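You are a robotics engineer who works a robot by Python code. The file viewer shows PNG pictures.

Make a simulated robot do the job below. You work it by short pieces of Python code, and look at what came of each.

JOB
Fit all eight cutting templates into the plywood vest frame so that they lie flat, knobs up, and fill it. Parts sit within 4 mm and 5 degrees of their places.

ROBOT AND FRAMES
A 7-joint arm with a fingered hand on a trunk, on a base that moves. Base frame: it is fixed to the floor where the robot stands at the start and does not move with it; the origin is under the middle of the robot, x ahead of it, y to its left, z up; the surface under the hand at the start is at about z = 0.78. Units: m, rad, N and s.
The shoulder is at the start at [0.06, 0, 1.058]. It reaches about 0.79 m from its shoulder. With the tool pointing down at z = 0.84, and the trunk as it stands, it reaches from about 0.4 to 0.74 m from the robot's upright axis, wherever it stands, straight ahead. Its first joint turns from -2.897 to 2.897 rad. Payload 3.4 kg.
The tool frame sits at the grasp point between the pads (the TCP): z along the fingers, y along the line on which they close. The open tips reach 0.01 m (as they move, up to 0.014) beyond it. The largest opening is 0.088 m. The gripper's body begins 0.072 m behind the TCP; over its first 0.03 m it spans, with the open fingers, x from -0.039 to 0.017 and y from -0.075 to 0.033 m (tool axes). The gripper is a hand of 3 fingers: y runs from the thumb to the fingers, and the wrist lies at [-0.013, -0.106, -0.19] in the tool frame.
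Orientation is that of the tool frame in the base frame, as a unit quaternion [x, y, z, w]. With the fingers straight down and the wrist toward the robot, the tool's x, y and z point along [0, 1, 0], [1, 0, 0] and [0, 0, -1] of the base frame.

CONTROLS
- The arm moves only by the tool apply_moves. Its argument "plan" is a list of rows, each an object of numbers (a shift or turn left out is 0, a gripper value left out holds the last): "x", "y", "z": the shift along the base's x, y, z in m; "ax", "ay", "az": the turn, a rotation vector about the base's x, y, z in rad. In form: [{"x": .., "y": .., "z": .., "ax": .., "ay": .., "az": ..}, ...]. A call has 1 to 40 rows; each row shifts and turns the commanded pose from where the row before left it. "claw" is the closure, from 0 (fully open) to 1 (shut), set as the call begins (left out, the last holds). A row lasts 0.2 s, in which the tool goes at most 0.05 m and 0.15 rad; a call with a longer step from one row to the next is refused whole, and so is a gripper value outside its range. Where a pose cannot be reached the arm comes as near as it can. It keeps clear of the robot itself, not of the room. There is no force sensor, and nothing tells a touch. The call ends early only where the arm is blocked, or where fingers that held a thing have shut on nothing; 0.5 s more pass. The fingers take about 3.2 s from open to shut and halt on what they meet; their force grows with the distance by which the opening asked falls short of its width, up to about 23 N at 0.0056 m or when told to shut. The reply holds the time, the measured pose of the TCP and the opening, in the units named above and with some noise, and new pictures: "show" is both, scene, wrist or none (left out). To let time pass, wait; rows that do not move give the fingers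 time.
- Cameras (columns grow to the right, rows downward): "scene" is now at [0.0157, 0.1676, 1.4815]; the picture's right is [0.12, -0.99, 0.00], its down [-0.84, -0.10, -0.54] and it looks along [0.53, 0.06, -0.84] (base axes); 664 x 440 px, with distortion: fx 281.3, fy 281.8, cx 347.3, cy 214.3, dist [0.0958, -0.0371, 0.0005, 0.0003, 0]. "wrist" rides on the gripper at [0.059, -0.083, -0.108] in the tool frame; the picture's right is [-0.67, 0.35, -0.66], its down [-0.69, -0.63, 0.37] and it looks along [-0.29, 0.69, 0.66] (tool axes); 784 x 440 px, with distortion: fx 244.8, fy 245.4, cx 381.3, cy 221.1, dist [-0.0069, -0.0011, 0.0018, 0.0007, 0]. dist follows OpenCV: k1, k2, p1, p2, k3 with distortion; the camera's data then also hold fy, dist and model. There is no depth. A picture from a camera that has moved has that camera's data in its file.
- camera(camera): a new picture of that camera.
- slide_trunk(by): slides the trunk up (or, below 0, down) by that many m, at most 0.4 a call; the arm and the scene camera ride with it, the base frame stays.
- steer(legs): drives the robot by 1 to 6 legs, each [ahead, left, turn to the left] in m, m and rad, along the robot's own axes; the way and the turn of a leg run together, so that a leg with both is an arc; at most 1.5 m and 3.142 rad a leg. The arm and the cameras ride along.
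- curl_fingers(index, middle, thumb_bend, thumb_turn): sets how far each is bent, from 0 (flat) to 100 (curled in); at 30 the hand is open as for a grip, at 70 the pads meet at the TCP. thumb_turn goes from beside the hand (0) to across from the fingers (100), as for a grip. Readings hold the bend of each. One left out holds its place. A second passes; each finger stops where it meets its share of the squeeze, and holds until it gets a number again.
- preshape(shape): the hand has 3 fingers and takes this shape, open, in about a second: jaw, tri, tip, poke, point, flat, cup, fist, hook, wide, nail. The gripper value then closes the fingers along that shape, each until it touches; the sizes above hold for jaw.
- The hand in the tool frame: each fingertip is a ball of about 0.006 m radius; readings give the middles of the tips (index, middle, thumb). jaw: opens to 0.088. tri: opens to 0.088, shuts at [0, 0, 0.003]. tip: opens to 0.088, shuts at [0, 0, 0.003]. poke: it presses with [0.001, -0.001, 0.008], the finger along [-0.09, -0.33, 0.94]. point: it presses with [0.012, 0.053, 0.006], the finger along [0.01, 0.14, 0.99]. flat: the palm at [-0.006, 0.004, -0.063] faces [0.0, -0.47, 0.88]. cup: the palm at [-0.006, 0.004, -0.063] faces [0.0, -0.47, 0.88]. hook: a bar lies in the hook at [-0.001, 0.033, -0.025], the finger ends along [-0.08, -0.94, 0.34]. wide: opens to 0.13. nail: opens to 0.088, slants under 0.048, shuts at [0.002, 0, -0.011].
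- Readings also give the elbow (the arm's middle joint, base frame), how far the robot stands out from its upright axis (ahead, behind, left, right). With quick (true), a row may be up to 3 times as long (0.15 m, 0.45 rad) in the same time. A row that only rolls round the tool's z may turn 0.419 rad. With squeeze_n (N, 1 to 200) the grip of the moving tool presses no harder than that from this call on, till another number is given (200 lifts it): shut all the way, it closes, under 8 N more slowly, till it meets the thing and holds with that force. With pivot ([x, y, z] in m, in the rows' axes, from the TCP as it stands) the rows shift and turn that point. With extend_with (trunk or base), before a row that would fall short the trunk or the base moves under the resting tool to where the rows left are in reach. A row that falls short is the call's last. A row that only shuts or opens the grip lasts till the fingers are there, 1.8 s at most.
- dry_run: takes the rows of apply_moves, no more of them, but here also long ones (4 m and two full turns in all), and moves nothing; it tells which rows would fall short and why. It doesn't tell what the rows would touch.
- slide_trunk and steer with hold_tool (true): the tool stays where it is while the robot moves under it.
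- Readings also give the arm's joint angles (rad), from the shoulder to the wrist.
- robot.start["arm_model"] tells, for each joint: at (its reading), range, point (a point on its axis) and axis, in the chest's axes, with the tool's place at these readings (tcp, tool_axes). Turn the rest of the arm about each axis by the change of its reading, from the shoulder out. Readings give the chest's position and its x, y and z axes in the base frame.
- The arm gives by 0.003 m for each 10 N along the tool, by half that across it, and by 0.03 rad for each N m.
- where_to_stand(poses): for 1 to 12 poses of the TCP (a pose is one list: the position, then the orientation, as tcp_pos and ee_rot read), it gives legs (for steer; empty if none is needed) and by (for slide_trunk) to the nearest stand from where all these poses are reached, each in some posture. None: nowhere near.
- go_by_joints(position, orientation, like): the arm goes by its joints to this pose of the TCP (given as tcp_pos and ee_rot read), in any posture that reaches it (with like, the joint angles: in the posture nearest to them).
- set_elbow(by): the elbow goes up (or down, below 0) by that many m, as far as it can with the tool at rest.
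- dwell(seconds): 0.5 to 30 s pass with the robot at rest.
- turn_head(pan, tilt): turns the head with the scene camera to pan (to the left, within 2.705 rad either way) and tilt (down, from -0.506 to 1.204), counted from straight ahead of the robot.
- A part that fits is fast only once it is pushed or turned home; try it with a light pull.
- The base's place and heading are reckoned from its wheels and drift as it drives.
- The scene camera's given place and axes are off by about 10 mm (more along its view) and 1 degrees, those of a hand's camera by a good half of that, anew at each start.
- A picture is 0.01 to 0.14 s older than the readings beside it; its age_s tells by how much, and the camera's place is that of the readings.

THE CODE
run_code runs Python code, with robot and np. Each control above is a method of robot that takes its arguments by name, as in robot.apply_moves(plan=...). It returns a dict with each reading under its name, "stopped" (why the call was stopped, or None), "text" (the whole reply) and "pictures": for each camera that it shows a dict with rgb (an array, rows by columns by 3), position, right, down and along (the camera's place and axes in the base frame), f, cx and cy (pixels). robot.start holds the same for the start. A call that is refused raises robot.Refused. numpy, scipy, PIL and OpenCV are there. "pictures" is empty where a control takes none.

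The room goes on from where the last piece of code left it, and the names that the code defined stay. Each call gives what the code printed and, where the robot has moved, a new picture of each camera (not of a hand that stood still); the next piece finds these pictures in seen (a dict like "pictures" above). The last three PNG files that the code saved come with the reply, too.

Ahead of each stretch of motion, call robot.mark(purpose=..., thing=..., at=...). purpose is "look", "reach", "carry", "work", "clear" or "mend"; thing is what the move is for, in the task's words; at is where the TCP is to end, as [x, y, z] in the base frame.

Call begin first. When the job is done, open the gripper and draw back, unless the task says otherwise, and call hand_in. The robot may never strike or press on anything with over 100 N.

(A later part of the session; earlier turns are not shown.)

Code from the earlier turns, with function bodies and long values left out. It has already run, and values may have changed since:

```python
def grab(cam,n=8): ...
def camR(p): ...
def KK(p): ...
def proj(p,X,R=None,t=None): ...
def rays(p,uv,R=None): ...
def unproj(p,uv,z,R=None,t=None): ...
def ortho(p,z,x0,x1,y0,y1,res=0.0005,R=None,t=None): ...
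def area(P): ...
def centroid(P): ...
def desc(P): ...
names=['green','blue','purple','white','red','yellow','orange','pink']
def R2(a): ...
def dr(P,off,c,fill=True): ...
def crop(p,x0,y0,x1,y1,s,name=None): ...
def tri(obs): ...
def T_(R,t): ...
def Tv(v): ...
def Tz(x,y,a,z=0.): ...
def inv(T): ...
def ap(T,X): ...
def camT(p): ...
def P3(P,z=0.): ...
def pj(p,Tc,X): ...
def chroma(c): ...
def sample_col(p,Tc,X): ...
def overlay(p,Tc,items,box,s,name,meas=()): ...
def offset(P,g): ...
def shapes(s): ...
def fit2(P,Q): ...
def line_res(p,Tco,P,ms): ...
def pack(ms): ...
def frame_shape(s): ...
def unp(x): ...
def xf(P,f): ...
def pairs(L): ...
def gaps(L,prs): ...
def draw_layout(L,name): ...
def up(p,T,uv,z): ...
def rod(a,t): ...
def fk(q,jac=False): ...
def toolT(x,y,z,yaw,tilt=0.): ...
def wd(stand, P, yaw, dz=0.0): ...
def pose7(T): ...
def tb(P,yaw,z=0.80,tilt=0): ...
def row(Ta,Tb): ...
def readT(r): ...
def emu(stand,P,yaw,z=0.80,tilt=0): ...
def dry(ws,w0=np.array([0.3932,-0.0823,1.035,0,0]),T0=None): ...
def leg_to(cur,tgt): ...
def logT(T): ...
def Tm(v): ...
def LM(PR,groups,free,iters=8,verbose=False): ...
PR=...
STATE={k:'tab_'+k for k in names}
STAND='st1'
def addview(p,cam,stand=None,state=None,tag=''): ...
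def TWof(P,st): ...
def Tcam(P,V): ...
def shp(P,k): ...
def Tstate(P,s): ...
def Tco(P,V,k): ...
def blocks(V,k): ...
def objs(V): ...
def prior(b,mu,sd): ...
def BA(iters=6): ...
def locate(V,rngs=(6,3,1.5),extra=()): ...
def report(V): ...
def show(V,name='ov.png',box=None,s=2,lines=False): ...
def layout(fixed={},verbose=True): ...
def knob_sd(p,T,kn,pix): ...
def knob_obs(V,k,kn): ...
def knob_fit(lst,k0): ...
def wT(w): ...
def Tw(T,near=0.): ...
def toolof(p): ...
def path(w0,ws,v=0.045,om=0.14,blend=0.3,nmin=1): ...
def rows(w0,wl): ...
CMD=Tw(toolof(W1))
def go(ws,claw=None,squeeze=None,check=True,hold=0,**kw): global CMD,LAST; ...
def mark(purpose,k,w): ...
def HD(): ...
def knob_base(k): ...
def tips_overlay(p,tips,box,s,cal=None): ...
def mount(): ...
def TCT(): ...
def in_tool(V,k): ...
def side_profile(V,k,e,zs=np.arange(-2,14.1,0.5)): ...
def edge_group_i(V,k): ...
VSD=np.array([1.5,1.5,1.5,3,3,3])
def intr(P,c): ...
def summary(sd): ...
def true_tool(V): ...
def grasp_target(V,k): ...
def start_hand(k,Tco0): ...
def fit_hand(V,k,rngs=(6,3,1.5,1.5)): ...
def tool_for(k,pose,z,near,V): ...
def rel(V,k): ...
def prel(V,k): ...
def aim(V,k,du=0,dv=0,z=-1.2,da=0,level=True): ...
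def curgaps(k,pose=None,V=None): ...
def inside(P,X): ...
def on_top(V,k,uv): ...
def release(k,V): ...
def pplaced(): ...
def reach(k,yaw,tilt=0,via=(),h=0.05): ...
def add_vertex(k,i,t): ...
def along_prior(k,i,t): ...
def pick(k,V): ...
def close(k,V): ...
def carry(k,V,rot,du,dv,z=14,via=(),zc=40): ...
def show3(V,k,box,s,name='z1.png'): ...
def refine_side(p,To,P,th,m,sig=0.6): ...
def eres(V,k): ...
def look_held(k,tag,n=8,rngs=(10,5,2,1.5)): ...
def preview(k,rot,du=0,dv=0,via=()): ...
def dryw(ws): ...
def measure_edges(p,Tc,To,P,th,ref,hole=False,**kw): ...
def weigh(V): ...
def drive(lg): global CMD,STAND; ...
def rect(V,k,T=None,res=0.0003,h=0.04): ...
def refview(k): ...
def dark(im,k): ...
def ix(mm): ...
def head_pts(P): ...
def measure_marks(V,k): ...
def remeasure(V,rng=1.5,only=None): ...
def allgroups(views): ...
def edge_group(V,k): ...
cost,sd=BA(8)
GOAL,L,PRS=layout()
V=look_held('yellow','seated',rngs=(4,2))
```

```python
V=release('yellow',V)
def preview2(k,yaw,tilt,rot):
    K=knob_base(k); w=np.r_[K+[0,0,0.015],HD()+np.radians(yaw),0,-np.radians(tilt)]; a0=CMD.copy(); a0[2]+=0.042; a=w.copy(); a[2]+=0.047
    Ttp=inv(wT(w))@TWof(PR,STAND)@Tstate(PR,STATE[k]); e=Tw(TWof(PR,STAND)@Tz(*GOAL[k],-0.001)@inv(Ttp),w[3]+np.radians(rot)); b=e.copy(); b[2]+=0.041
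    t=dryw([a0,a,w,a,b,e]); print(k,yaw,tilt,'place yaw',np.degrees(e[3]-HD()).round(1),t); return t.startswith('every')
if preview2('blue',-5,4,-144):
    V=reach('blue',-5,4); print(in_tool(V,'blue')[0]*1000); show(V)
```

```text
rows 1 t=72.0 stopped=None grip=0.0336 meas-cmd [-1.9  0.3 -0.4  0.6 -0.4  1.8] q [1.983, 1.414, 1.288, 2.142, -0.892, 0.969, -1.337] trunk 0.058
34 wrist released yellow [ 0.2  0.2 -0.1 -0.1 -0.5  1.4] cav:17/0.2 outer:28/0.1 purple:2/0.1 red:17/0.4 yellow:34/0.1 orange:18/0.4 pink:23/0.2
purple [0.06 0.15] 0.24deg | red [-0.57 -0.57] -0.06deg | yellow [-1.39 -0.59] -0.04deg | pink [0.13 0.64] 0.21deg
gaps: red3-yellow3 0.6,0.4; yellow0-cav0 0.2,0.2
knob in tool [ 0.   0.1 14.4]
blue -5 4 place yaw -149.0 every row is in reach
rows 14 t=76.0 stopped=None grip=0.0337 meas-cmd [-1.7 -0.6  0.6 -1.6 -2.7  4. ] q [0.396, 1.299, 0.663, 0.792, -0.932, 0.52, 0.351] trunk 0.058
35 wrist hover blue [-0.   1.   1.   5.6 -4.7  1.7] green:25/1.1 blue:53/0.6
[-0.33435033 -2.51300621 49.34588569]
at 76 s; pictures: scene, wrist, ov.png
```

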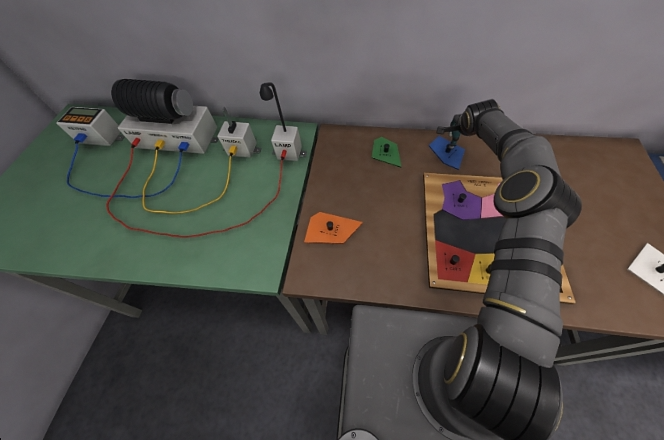

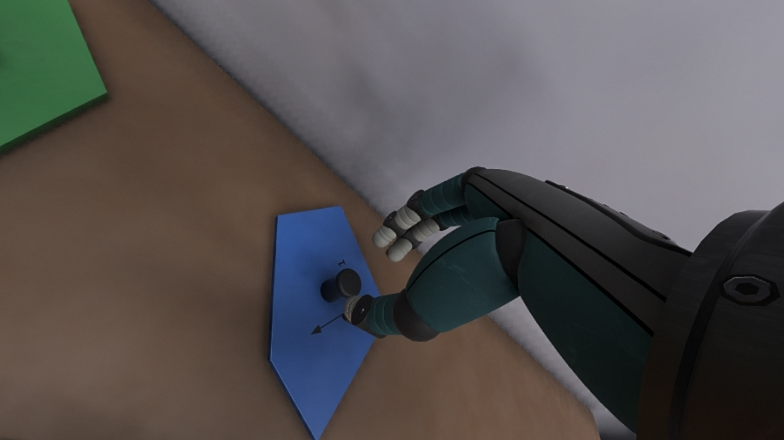

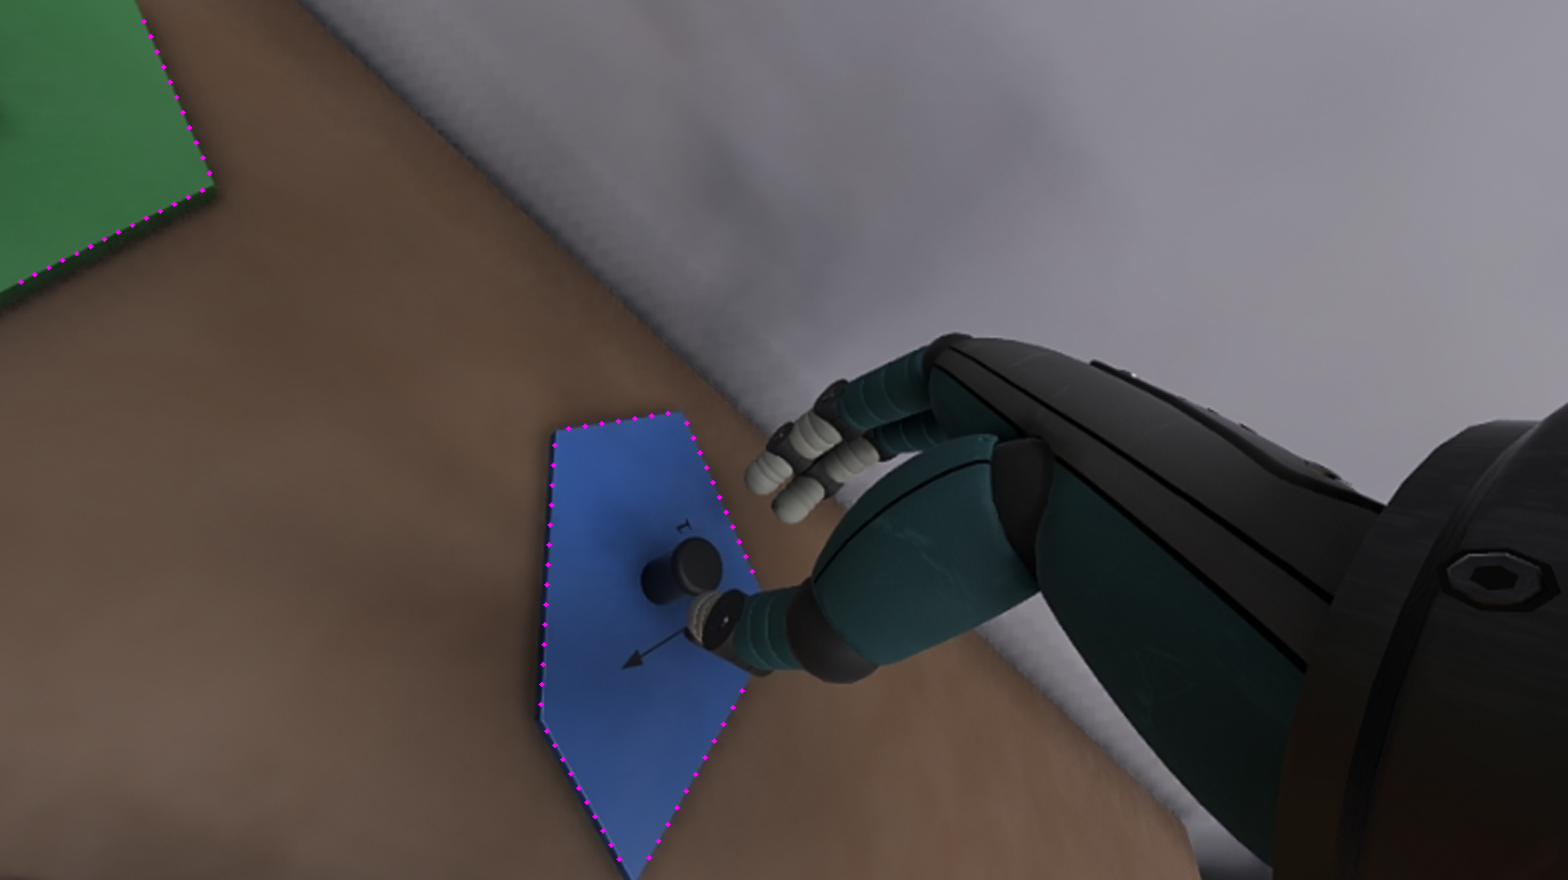

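```python
GP=np.array([-0.0005,-0.0012,0.0145])
V=pick('blue',V)
if STATE['blue'].startswith('hand'):
    cost,sd=BA(3); GOAL,L,PRS=layout(verbose=False); pplaced()
    V=carry('blue',V,-144,-2.4,7,z=16); print(LAST['fingertips']); show(V)
```

```text
knob in tool [-0.3 -2.5 49.3]
rows 4 t=77.5 stopped=None grip=0.0337 meas-cmd [-2.7 -0.3 -1.6  0.2 -3.   4.8] q [0.37, 1.386, 0.637, 0.733, -0.934, 0.475, 0.346] trunk 0.058
at [-0.  -0.7 13.1]
rows 1 t=79.5 stopped=None grip=0.0059 meas-cmd [-2.6 -0.3 -1.3 -0.1 -2.9  4.6] q [0.37, 1.386, 0.637, 0.733, -0.934, 0.475, 0.346] trunk 0.058
[[0.0063, 0.0089, 0.0038], [-0.0103, 0.0093, 0.0033], [-0.0004, -0.0122, 0.0027]]
in hand: knob [-0.6  -0.75 13.49] normal(mrad) [ 7. 66.] yaw 29.87 sd [0.  0.  0.1 1.5 1.1 1.1] n 48
37 wrist closed blue [ 0.2  0.1  0.3 -2.1  1.1  2.4] blue:48/0.5 green:16/0.1
purple [0.06 0.17] 0.23deg | red [-0.62 -0.5 ] -0.05deg | yellow [-1.34 -0.61] -0.02deg | pink [0.15 0.62] 0.20deg
place yaw -150.5
rows 24 t=84.7 stopped=None grip=0.0059 meas-cmd [-1.7  0.1 -1.7  3.   2.4  5.5] q [0.325, 0.695, -0.103, 1.833, -0.534, 1.14, 2.564] trunk 0.058
in hand: knob [-1.87 -0.53 13.8 ] normal(mrad) [13. 66.] yaw 30.06 sd [0.  0.  0.  1.4 1.  1. ] n 48
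38 wrist over place blue [-0.  -0.5 -0.3  0.2  2.9 -0.6] blue:48/0.2 cav:13/0.3 outer:23/0.2 yellow:1/0.4
blue e0:n14 w4.7 r-0.01 e1:n11 w5.0 r-0.03 e2:n12 w0.0 r+0.01 e3:n4 w0.0 r-0.01 e4:n7 w0.0 r+0.02
blue du,dv [-3.5   4.52] z 14.85 yaw(deg) -0.2 tilt [17.  3.] corner z [13.7 15.  15.9 15.6 13.9]
gaps: blue2-yellow1 1.2,0.8; blue3-cav0 5.4,5.1; blue4-cav1 4.6,4.2
[[0.0053, 0.0099, 0.0038], [-0.0103, 0.0093, 0.0033], [-0.0006, -0.0124, 0.0034]]
at 85 s; pictures: scene, wrist, ov.png
```

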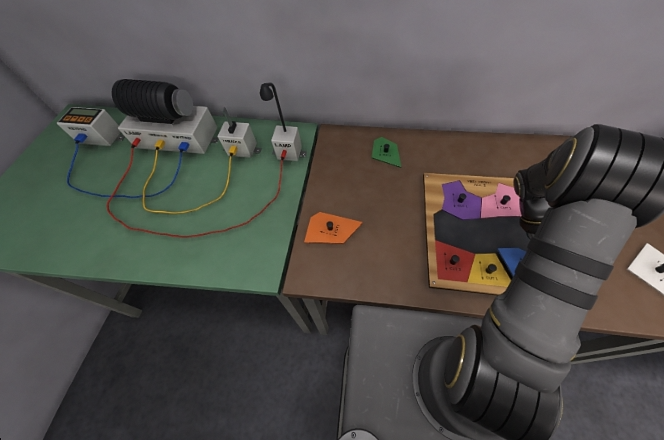

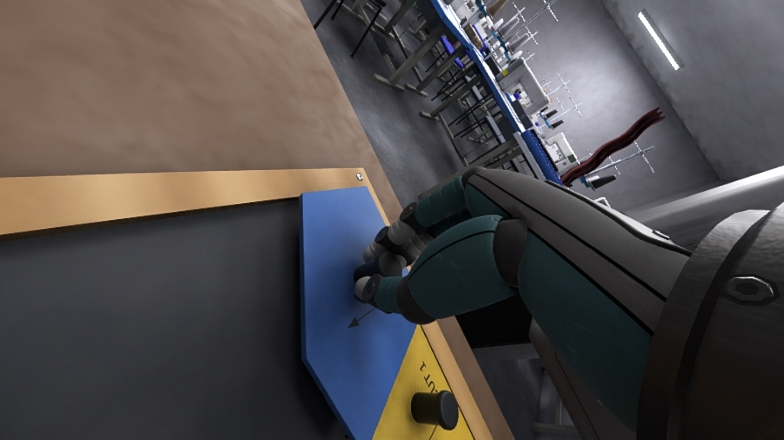

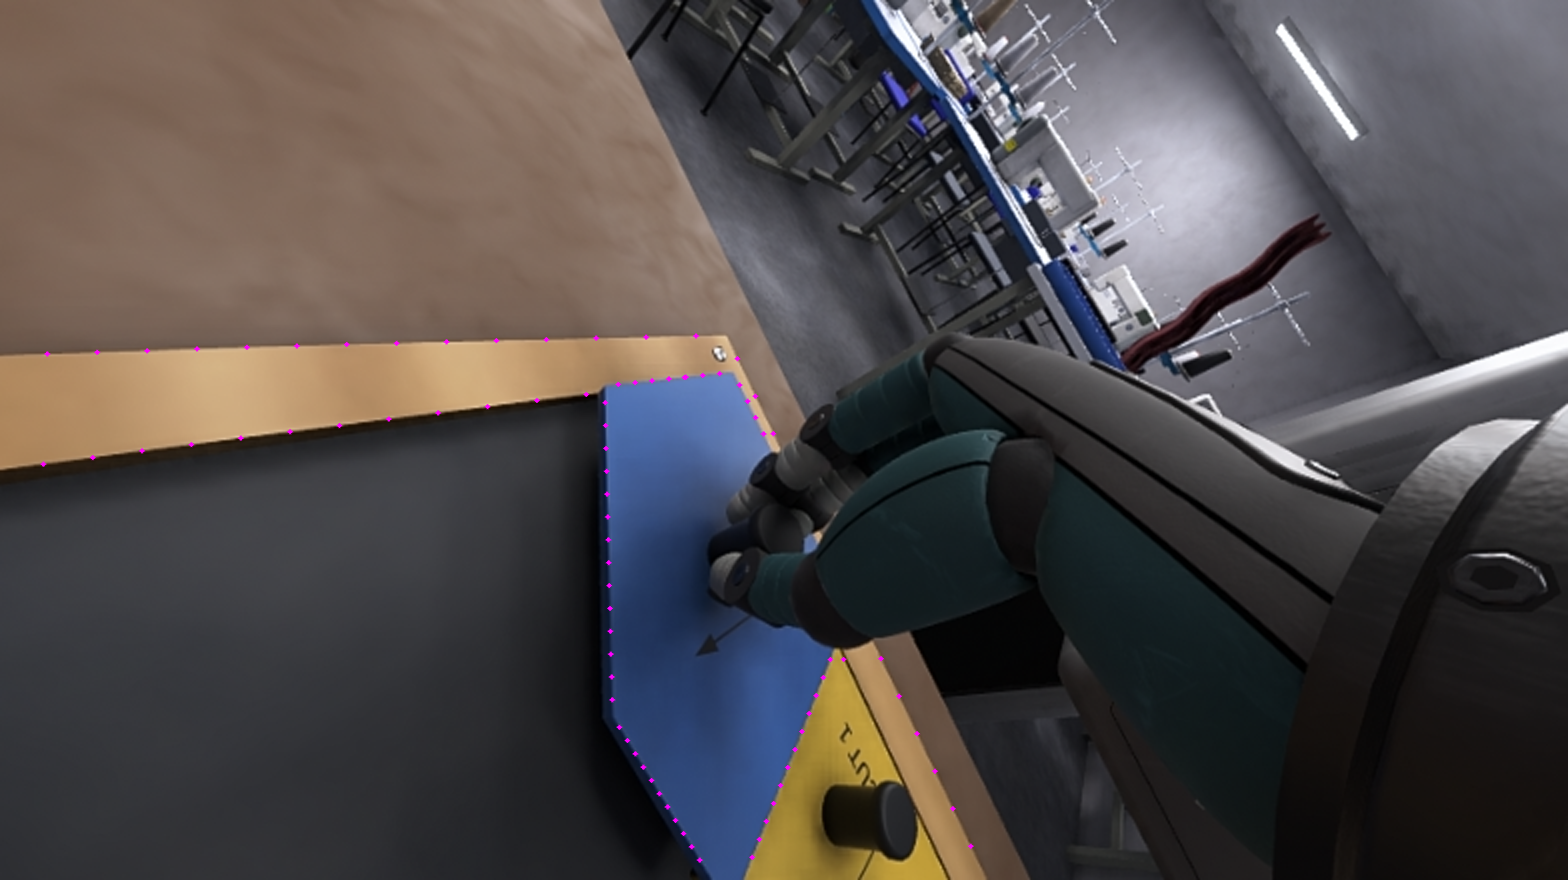

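```python
def has(V,k): return len(V['M'][k]['e'])>0 or k in V.get('F',{}) or k in V.get('K',{})
def locate(V,rngs=(6,3,1.5),extra=()):
    for rng in rngs:
        remeasure(V,rng); LM(PR,[edge_group(V,k) for k in V['M'] if has(V,k)]+[prior(f"v{V['i']}",0,VSD*4)],[f"v{V['i']}",*extra],12)
_ag4=allgroups
def allgroups(views): return _ag4(views)+[edge_group(V,k) for V in views for k in V['M'] if has(V,k) and not len(V['M'][k]['e'])]
r=go([aim(V,'blue',-2.0,6,9),aim(V,'blue',-2.0,6,1.8)],v=[0.004,0.004],om=0.04)
V=look_held('blue','in recess',rngs=(4,2)); prel(V,'blue'); curgaps('blue',V=V); print(LAST['fingertips'])
show3(V,'blue',(240,150,500,440),3.5)
```

```text
rows 5 t=86.0 stopped=None grip=0.0059 meas-cmd [-1.6  1.2  0.2  0.7 -7.7  6.2] q [0.316, 0.737, -0.108, 1.817, -0.539, 1.115, 2.587] trunk 0.058
in hand: knob [-1.8  -0.55 13.65] normal(mrad) [13. 63.] yaw 29.95 sd [0.  0.1 0.  2.2 1.1 1.1] n 45
39 wrist in recess [-0.9 -0.2  1.3 -1.   0.7  0.5] blue:45/0.2 cav:16/0.4 outer:22/0.3 yellow:13/0.6
blue e0:n14 w4.7 r+0.01 e1:n11 w5.0 r-0.03 e2:n12 w0.0 r+0.01 e3:n1 w0.0 r+0.08 e4:n7 w0.0 r+0.02
blue du,dv [-2.73  6.07] z 1.88 yaw(deg) -0.08 tilt [7. 4.] corner z [1.4 1.8 2.2 2.3 1.6]
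gaps: blue2-yellow1 2.3,2.1; blue3-cav0 6.9,6.7; blue4-cav1 3.7,3.5
[[0.0053, 0.0099, 0.0038], [-0.0103, 0.0093, 0.0033], [-0.0006, -0.0124, 0.0034]]
at 86 s; pictures: scene, wrist, z1.png
```

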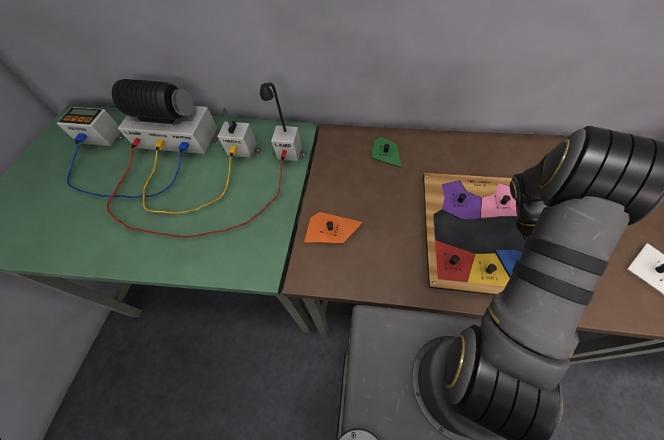

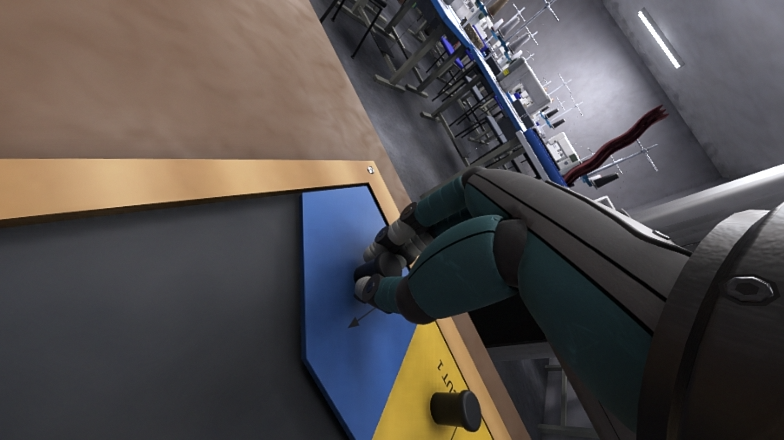

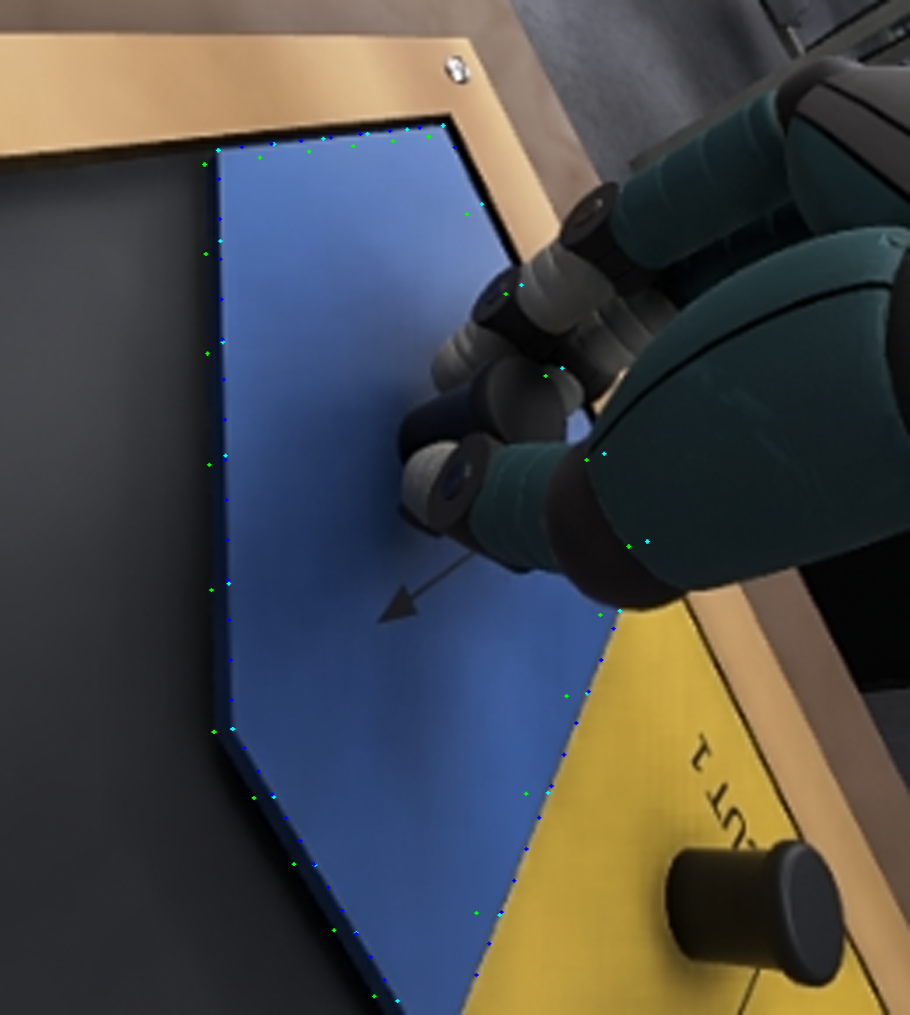

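```python
r=go([aim(V,'blue',-0.1,-1.0,0.4),aim(V,'blue',-0.1,-1.0,-1.4)],v=[0.003,0.0015])
V=look_held('blue','seated',rngs=(4,2)); prel(V,'blue'); curgaps('blue',V=V); print(LAST['fingertips'])
show3(V,'blue',(240,150,500,440),3.5)
```

```text
rows 5 t=87.1 stopped=None grip=0.0059 meas-cmd [-1.5  1.9  0.6 -0.6 -4.7  4.6] q [0.314, 0.731, -0.119, 1.845, -0.55, 1.089, 2.601] trunk 0.058
in hand: knob [-1.82 -0.63 13.82] normal(mrad) [12. 66.] yaw 29.69 sd [0.1 0.1 0.1 4.9 2.1 1.6] n 42
40 wrist seated [-1.9 -0.6  1.  -0.5  4.3 -1. ] blue:46/0.3 cav:14/0.3 outer:22/0.4 yellow:15/0.4
blue e0:n14 w4.7 r-0.00 e1:n11 w5.0 r-0.03 e2:n12 w0.0 r+0.06 e3:n2 w0.0 r-0.15 e4:n7 w0.0 r+0.17
blue du,dv [-0.21 -0.3 ] z -1.21 yaw(deg) 0.17 tilt [-1.  0.] corner z [-1.2 -1.2 -1.3 -1.2 -1.1]
gaps: blue2-yellow1 2.3,2.5; blue3-cav0 0.3,0.6; blue4-cav1 1.0,1.0
[[0.0053, 0.0099, 0.0038], [-0.0103, 0.0093, 0.0033], [-0.0006, -0.0124, 0.0034]]
at 87 s; pictures: scene, wrist, z1.png
```

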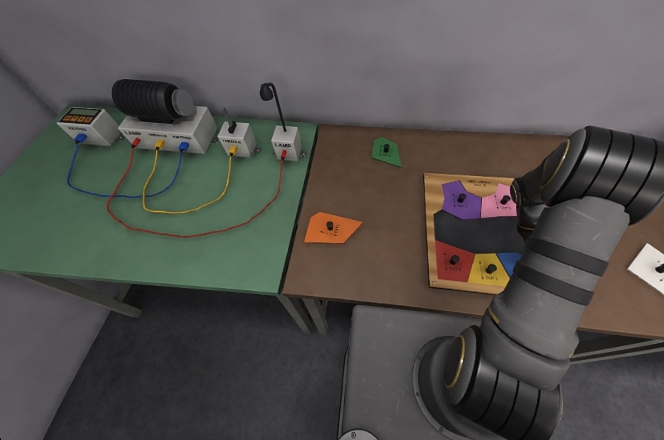

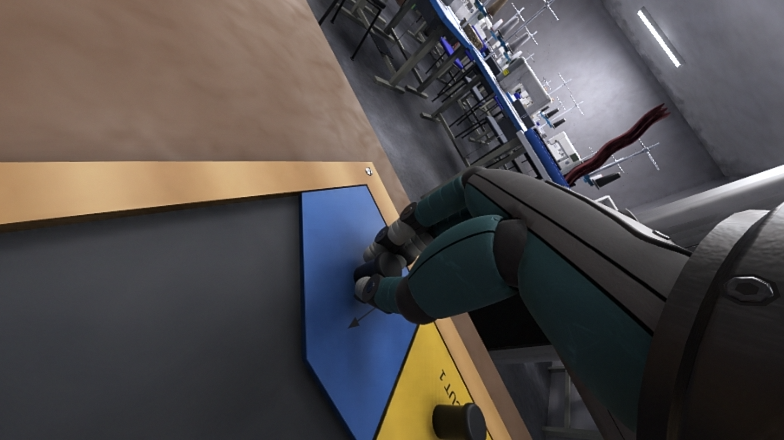

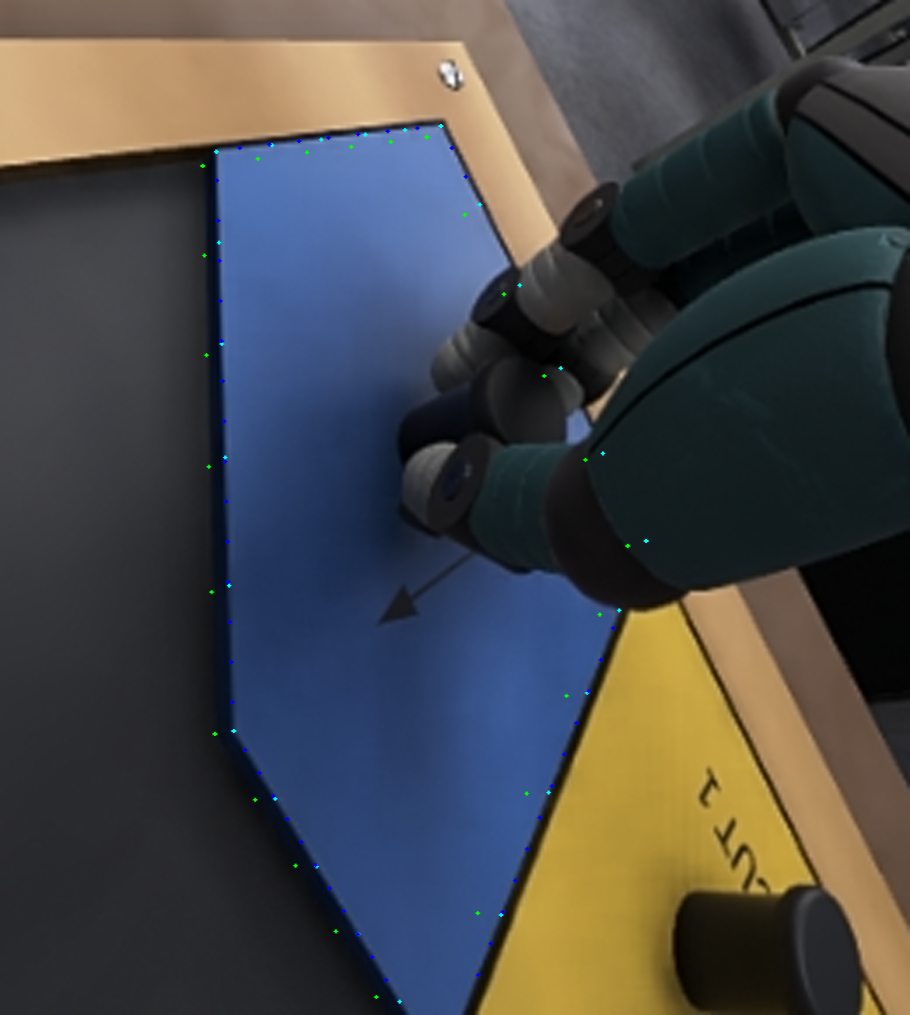

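```python
V=release('blue',V)
if preview2('green',15,3,2):
    V=reach('green',15,3); print(in_tool(V,'green')[0]*1000); show(V)
```

```text
rows 1 t=88.7 stopped=None grip=0.032 meas-cmd [-1.8  1.8  0.5 -0.8 -5.1  4.2] q [0.314, 0.731, -0.12, 1.845, -0.55, 1.089, 2.599] trunk 0.058
41 wrist released blue [-1.9 -0.5  1.  -0.4  4.4 -1. ] cav:13/0.3 outer:21/0.5 blue:42/0.2 yellow:13/0.5
blue [-0.18 -0.21] 0.04deg | purple [0.06 0.17] 0.23deg | red [-0.62 -0.5 ] -0.05deg | yellow [-1.34 -0.61] -0.02deg | pink [0.15 0.62] 0.20deg
gaps: blue2-yellow1 2.5,2.5; blue3-cav0 0.5,0.6; blue4-cav1 1.1,1.0
knob in tool [-1.6 -1.  13.9]
green 15 3 place yaw 17.1 every row is in reach
rows 26 t=94.3 stopped=None grip=0.0321 meas-cmd [-1.6  1.2 -1.8 -2.2  0.3  4. ] q [0.145, 1.318, 0.766, 0.815, -0.995, 0.548, 0.298] trunk 0.058
42 wrist hover green [-0.   0.9 -0.8  1.9 -2.1 -2.1] green:45/0.5
[-2.34298475 -1.84851075 48.19008537]
at 94 s; pictures: scene, wrist, ov.png
```

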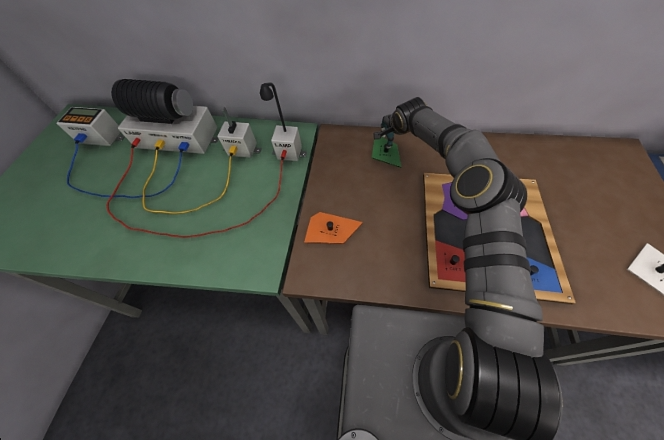

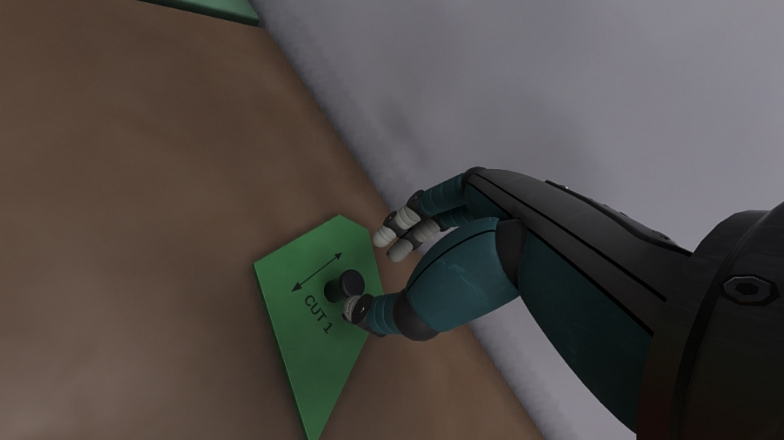

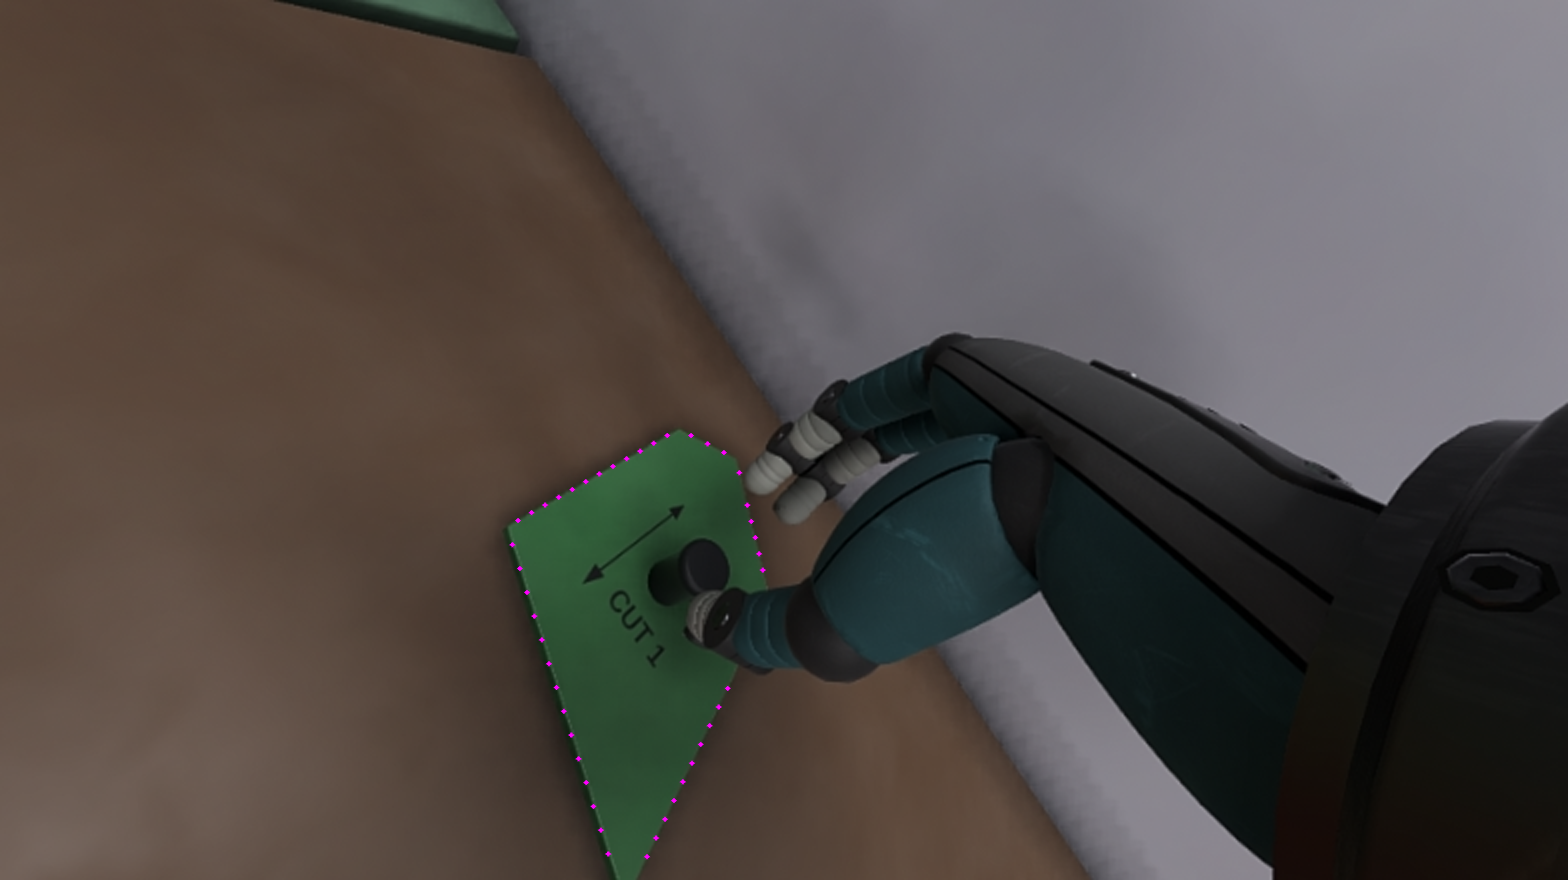

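```python
from scipy.optimize import minimize
def gapvec(k,pose):
    Lc={'cav':shp(PR,'cav'),k:xf(shp(PR,k),pose)}
    for j in names:
        if j!=k and STATE[j].startswith('pl'): Lc[j]=xf(shp(PR,j),PR[STATE[j]]*1e-3)
    return gaps(Lc,[p for p in PRS if k in(p[0],p[2]) and p[0] in Lc and p[2] in Lc]).ravel()
def roomiest(k):
    so=minimize(lambda d:np.log(np.exp(-5*gapvec(k,GOAL[k]+d*[1e-3,1e-3,np.pi/180])).sum()),np.zeros(3),method='Nelder-Mead',options=dict(initial_simplex=np.vstack([np.zeros(3),np.eye(3)*.5])))
    print('roomiest',so.x.round(2)); curgaps(k,GOAL[k]+so.x*[1e-3,1e-3,np.pi/180]); return so.x
GP=np.array([-0.0006,-0.001,0.015])
V=pick('green',V)
if STATE['green'].startswith('hand'):
    cost,sd=BA(3); GOAL,L,PRS=layout(verbose=False); pplaced(); d=roomiest('green')
    V=carry('green',V,2,d[0],d[1],z=15); print(LAST['fingertips']); show(V)
```

```text
knob in tool [-2.3 -1.8 48.2]
rows 4 t=95.4 stopped=None grip=0.0321 meas-cmd [-2.6  1.  -1.9 -2.3  0.7  2.6] q [0.12, 1.401, 0.745, 0.752, -0.997, 0.506, 0.279] trunk 0.058
at [-0.5 -2.  14.5]
rows 1 t=97.2 stopped=None grip=0.0068 meas-cmd [-2.6  0.8 -2.1 -2.8  0.7  2.7] q [0.12, 1.401, 0.745, 0.752, -0.997, 0.506, 0.281] trunk 0.058
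[[0.0049, 0.0107, 0.003], [-0.009, 0.0098, 0.0031], [-0.0007, -0.0108, 0.0027]]
in hand: knob [-0.95  0.45 14.08] normal(mrad) [ 3. 51.] yaw -166.41 sd [0.  0.1 0.1 1.3 1.4 0.8] n 41
44 wrist closed green [0. 0. 0. 0. 0. 0.] green:41/0.6
blue [-0.27 -0.26] 0.05deg | purple [0.06 0.19] 0.21deg | red [-0.67 -0.49] -0.07deg | yellow [-1.46 -0.63] 0.02deg | pink [0.14 0.62] 0.20deg
roomiest [ 1.15 -0.76  0.15]
gaps: green0-cav14 1.9,2.1; green1-red0 1.5,1.8; green3-purple5 1.6,1.6; green4-cav13 2.3,2.3
place yaw 13.2
rows 14 t=100.7 stopped=None grip=0.0058 meas-cmd [-2.4 -0.7 -0.4 -2.5 -9.1  3.9] q [0.339, 0.398, -0.019, 2.395, -0.981, -0.44, 0.466] trunk 0.058
in hand: knob [-0.92  0.33 14.56] normal(mrad) [ 9. 67.] yaw -163.62 sd [0.  0.1 0.1 1.5 1.5 0.8] n 39
45 wrist over place green [-0.2 -0.5  0.7 -0.5 -0.6  0.6] green:39/0.4 cav:23/0.2 outer:30/0.3 purple:1/0.3 red:28/0.2 pink:18/0.2
green e0:n11 w0.0 r-0.14 e1:n14 w5.4 r-0.04 e2:n11 w0.0 r+0.04 e4:n3 w0.0 r-0.08
green du,dv [ 0.71 -3.02] z 13.95 yaw(deg) -3.05 tilt [-18.  20.] corner z [12.2 13.7 16.2 13.9 12.3]
gaps: green0-cav14 4.1,-0.2; green1-red0 1.1,-4.2; green3-purple5 4.6,1.2; green4-cav13 5.3,3.5
[[0.0053, 0.0094, 0.0042], [-0.0107, 0.0092, 0.0037], [0.0001, -0.0114, 0.003]]
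at 101 s; pictures: scene, wrist, ov.png
```

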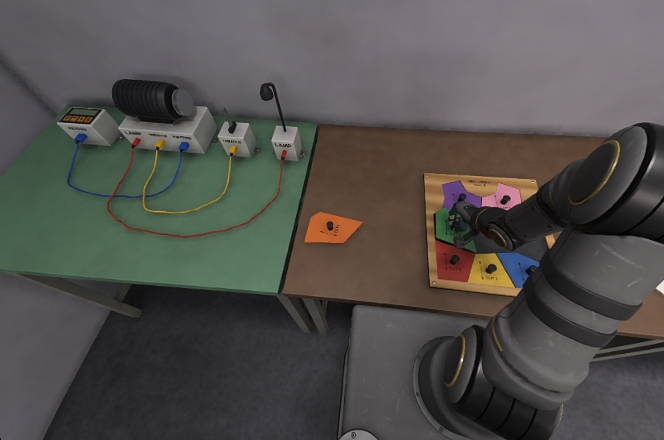

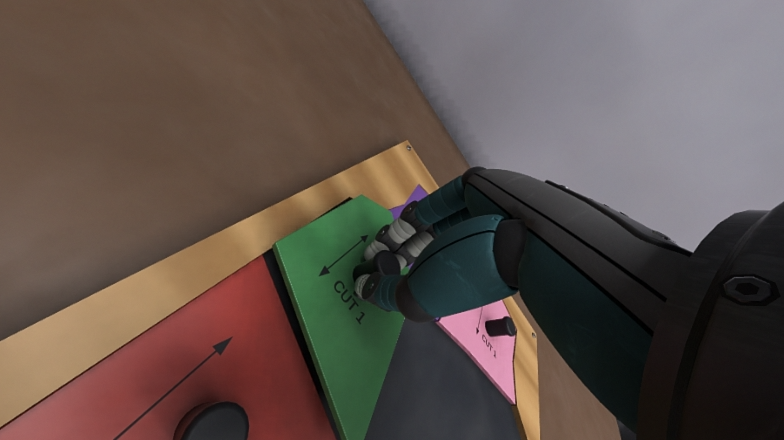

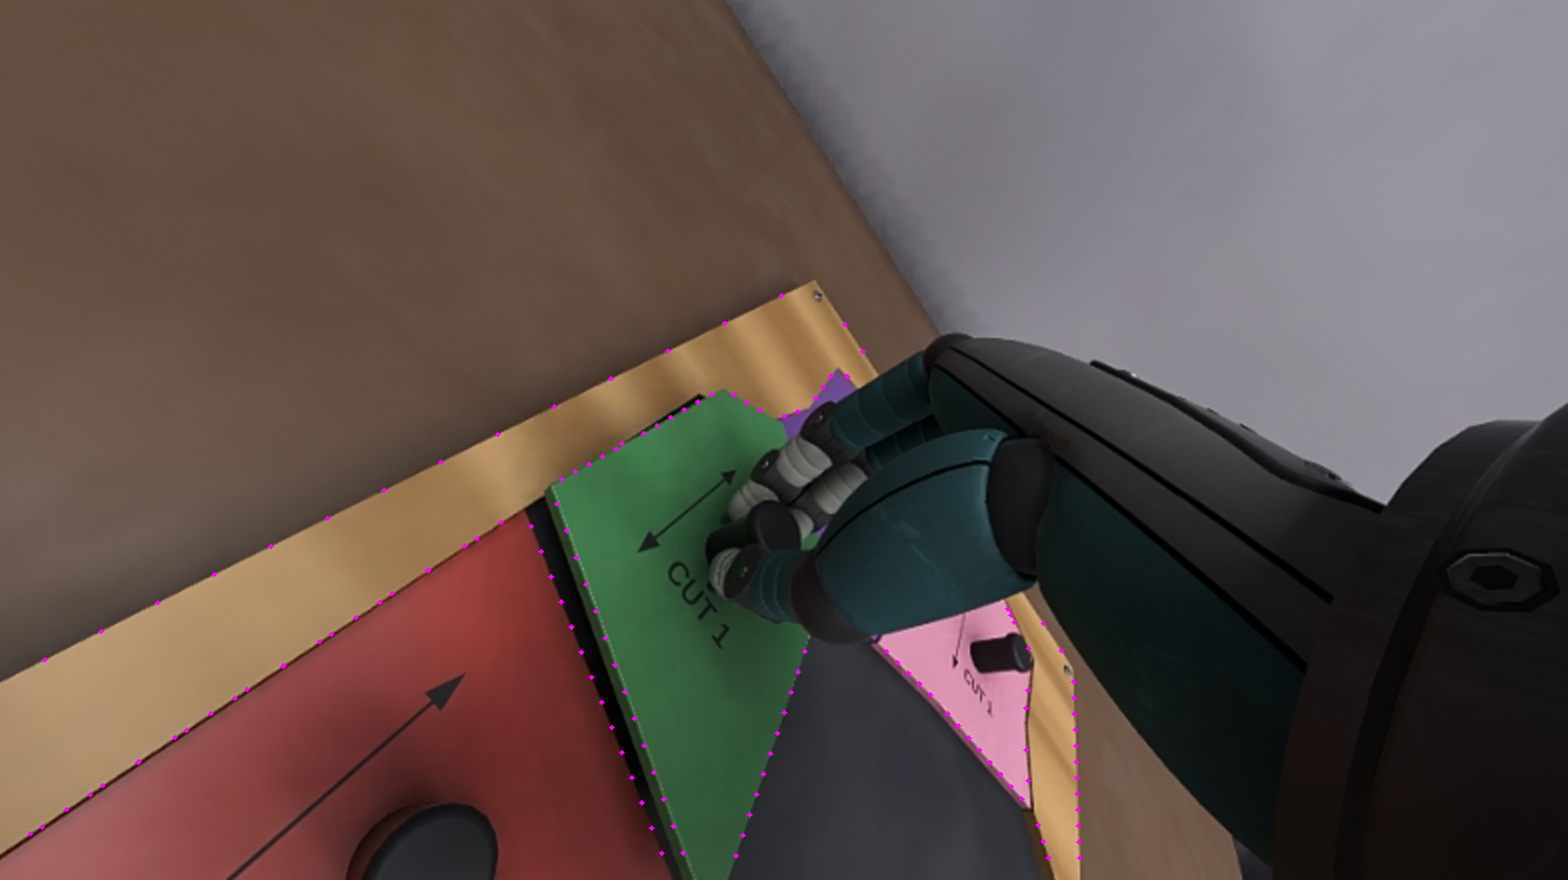

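```python
r=go([aim(V,'green',d[0],d[1],10.5,d[2]),aim(V,'green',d[0],d[1],6.8,d[2])],v=[0.003,0.003],om=0.04)
V=look_held('green','over rim',rngs=(4,2)); prel(V,'green'); curgaps('green',V=V); print(LAST['fingertips'])
show3(V,'green',(240,150,500,440),3.5)
```

```text
rows 4 t=101.8 stopped=None grip=0.0063 meas-cmd [-1.4 -0.3  0.6 -5.6 -7.6  3.8] q [0.372, 0.445, -0.019, 2.37, -1.045, -0.506, 0.459] trunk 0.058
in hand: knob [-1.09  0.3  14.51] normal(mrad) [ 9. 72.] yaw -164.82 sd [0.  0.1 0.1 1.3 1.5 0.8] n 37
46 wrist over rim [-1.1 -0.   0.4  1.5  1.3  0.3] green:37/0.2 cav:22/0.1 outer:28/0.2 purple:2/0.9 red:28/0.3 pink:25/0.2
green e0:n8 w0.0 r+0.01 e1:n14 w5.4 r-0.02 e2:n11 w0.0 r-0.01 e4:n4 w0.0 r-0.00
green du,dv [ 0.97 -0.26] z 7.45 yaw(deg) 1.21 tilt [1. 2.] corner z [7.4 7.5 7.5 7.4 7.4]
gaps: green0-cav14 0.9,2.5; green1-red0 1.4,3.6; green3-purple5 1.1,2.2; green4-cav13 1.3,1.9
[[0.0053, 0.0094, 0.0042], [-0.0107, 0.0092, 0.0037], [-0.0004, -0.0105, 0.0026]]
at 102 s; pictures: scene, wrist, z1.png
```

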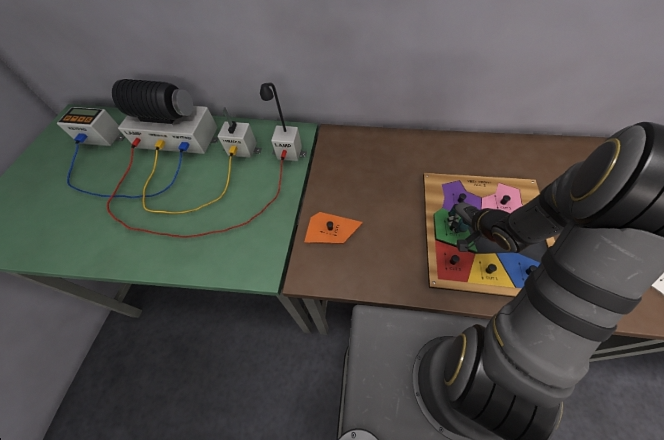

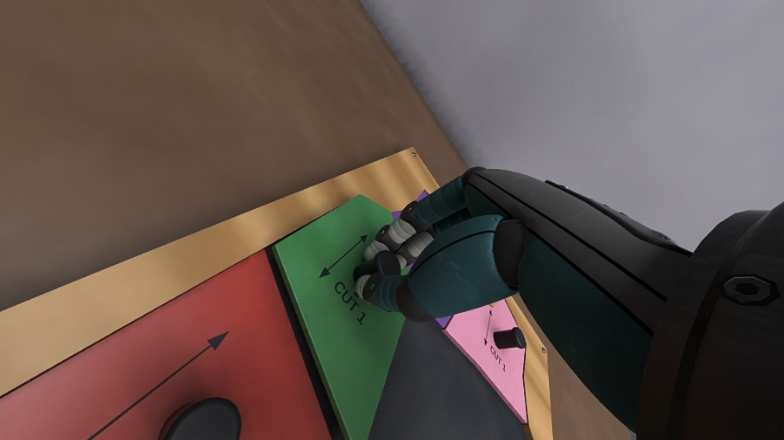

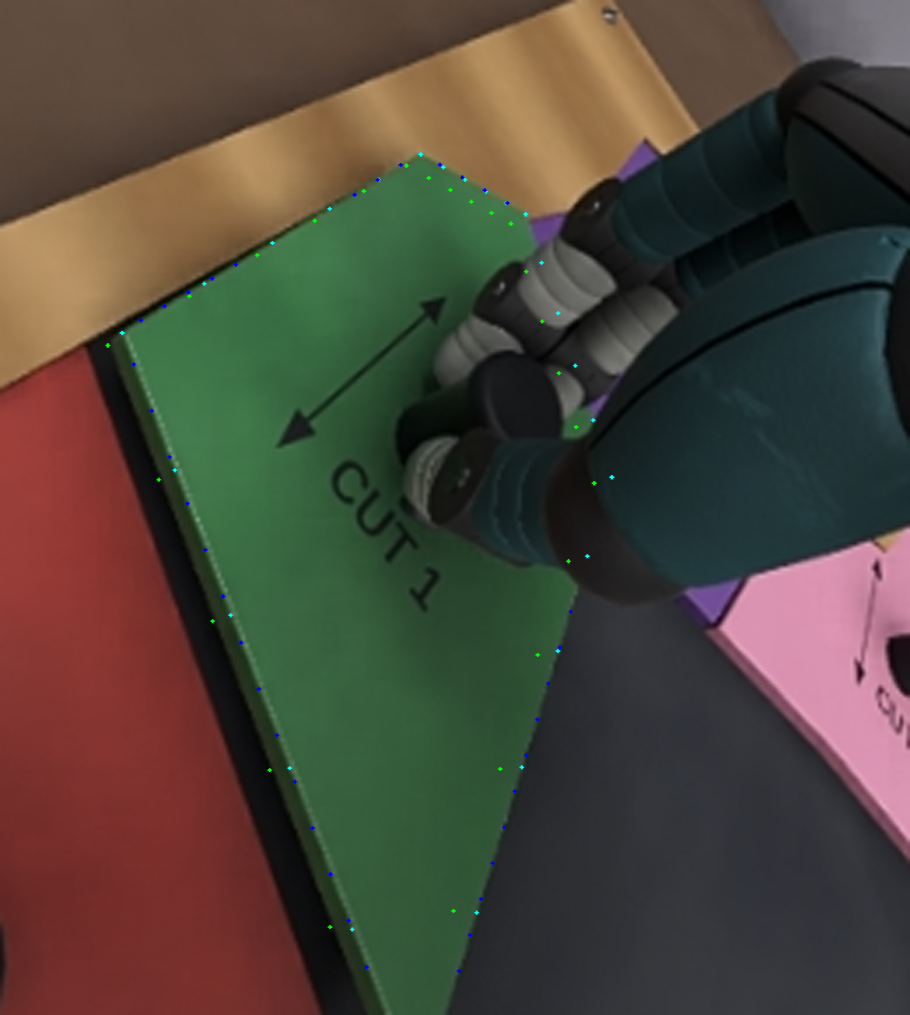

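```python
r=go([aim(V,'green',d[0],d[1],6.0,0.3),aim(V,'green',d[0],d[1],0.6,0.3)],v=[0.0015,0.002],om=0.02)
V=look_held('green','in recess',rngs=(4,2)); prel(V,'green'); curgaps('green',V=V); print(LAST['fingertips'])
show3(V,'green',(240,150,500,440),3.5)
```

```text
rows 5 t=103.1 stopped=None grip=0.0063 meas-cmd [-1.5  0.3 -0.9  0.2 -6.9  2.9] q [0.361, 0.475, -0.028, 2.367, -0.995, -0.52, 0.414] trunk 0.058
in hand: knob [-1.04  0.28 14.45] normal(mrad) [ 6. 72.] yaw -164.91 sd [0.  0.1 0.1 1.5 1.5 0.9] n 41
47 wrist in recess [ 0.1  0.3  0.1 -0.2 -0.7 -0.9] green:42/0.3 cav:27/0.1 outer:29/0.4 purple:1/0.5 red:28/0.3 pink:25/0.1
green e0:n12 w0.0 r+0.07 e1:n14 w5.5 r-0.03 e2:n11 w0.0 r+0.02 e3:n1 w0.0 r-0.12 e4:n4 w0.0 r-0.06
green du,dv [ 1.59 -0.76] z -0.16 yaw(deg) 0.76 tilt [2. 3.] corner z [-0.2  0.  -0.1 -0.3 -0.3]
gaps: green0-cav14 1.8,2.8; green1-red0 1.3,2.7; green3-purple5 1.3,1.9; green4-cav13 2.3,2.6
[[0.0053, 0.0094, 0.0042], [-0.0107, 0.0092, 0.0037], [-0.0004, -0.0105, 0.0026]]
at 103 s; pictures: scene, wrist, z1.png
```

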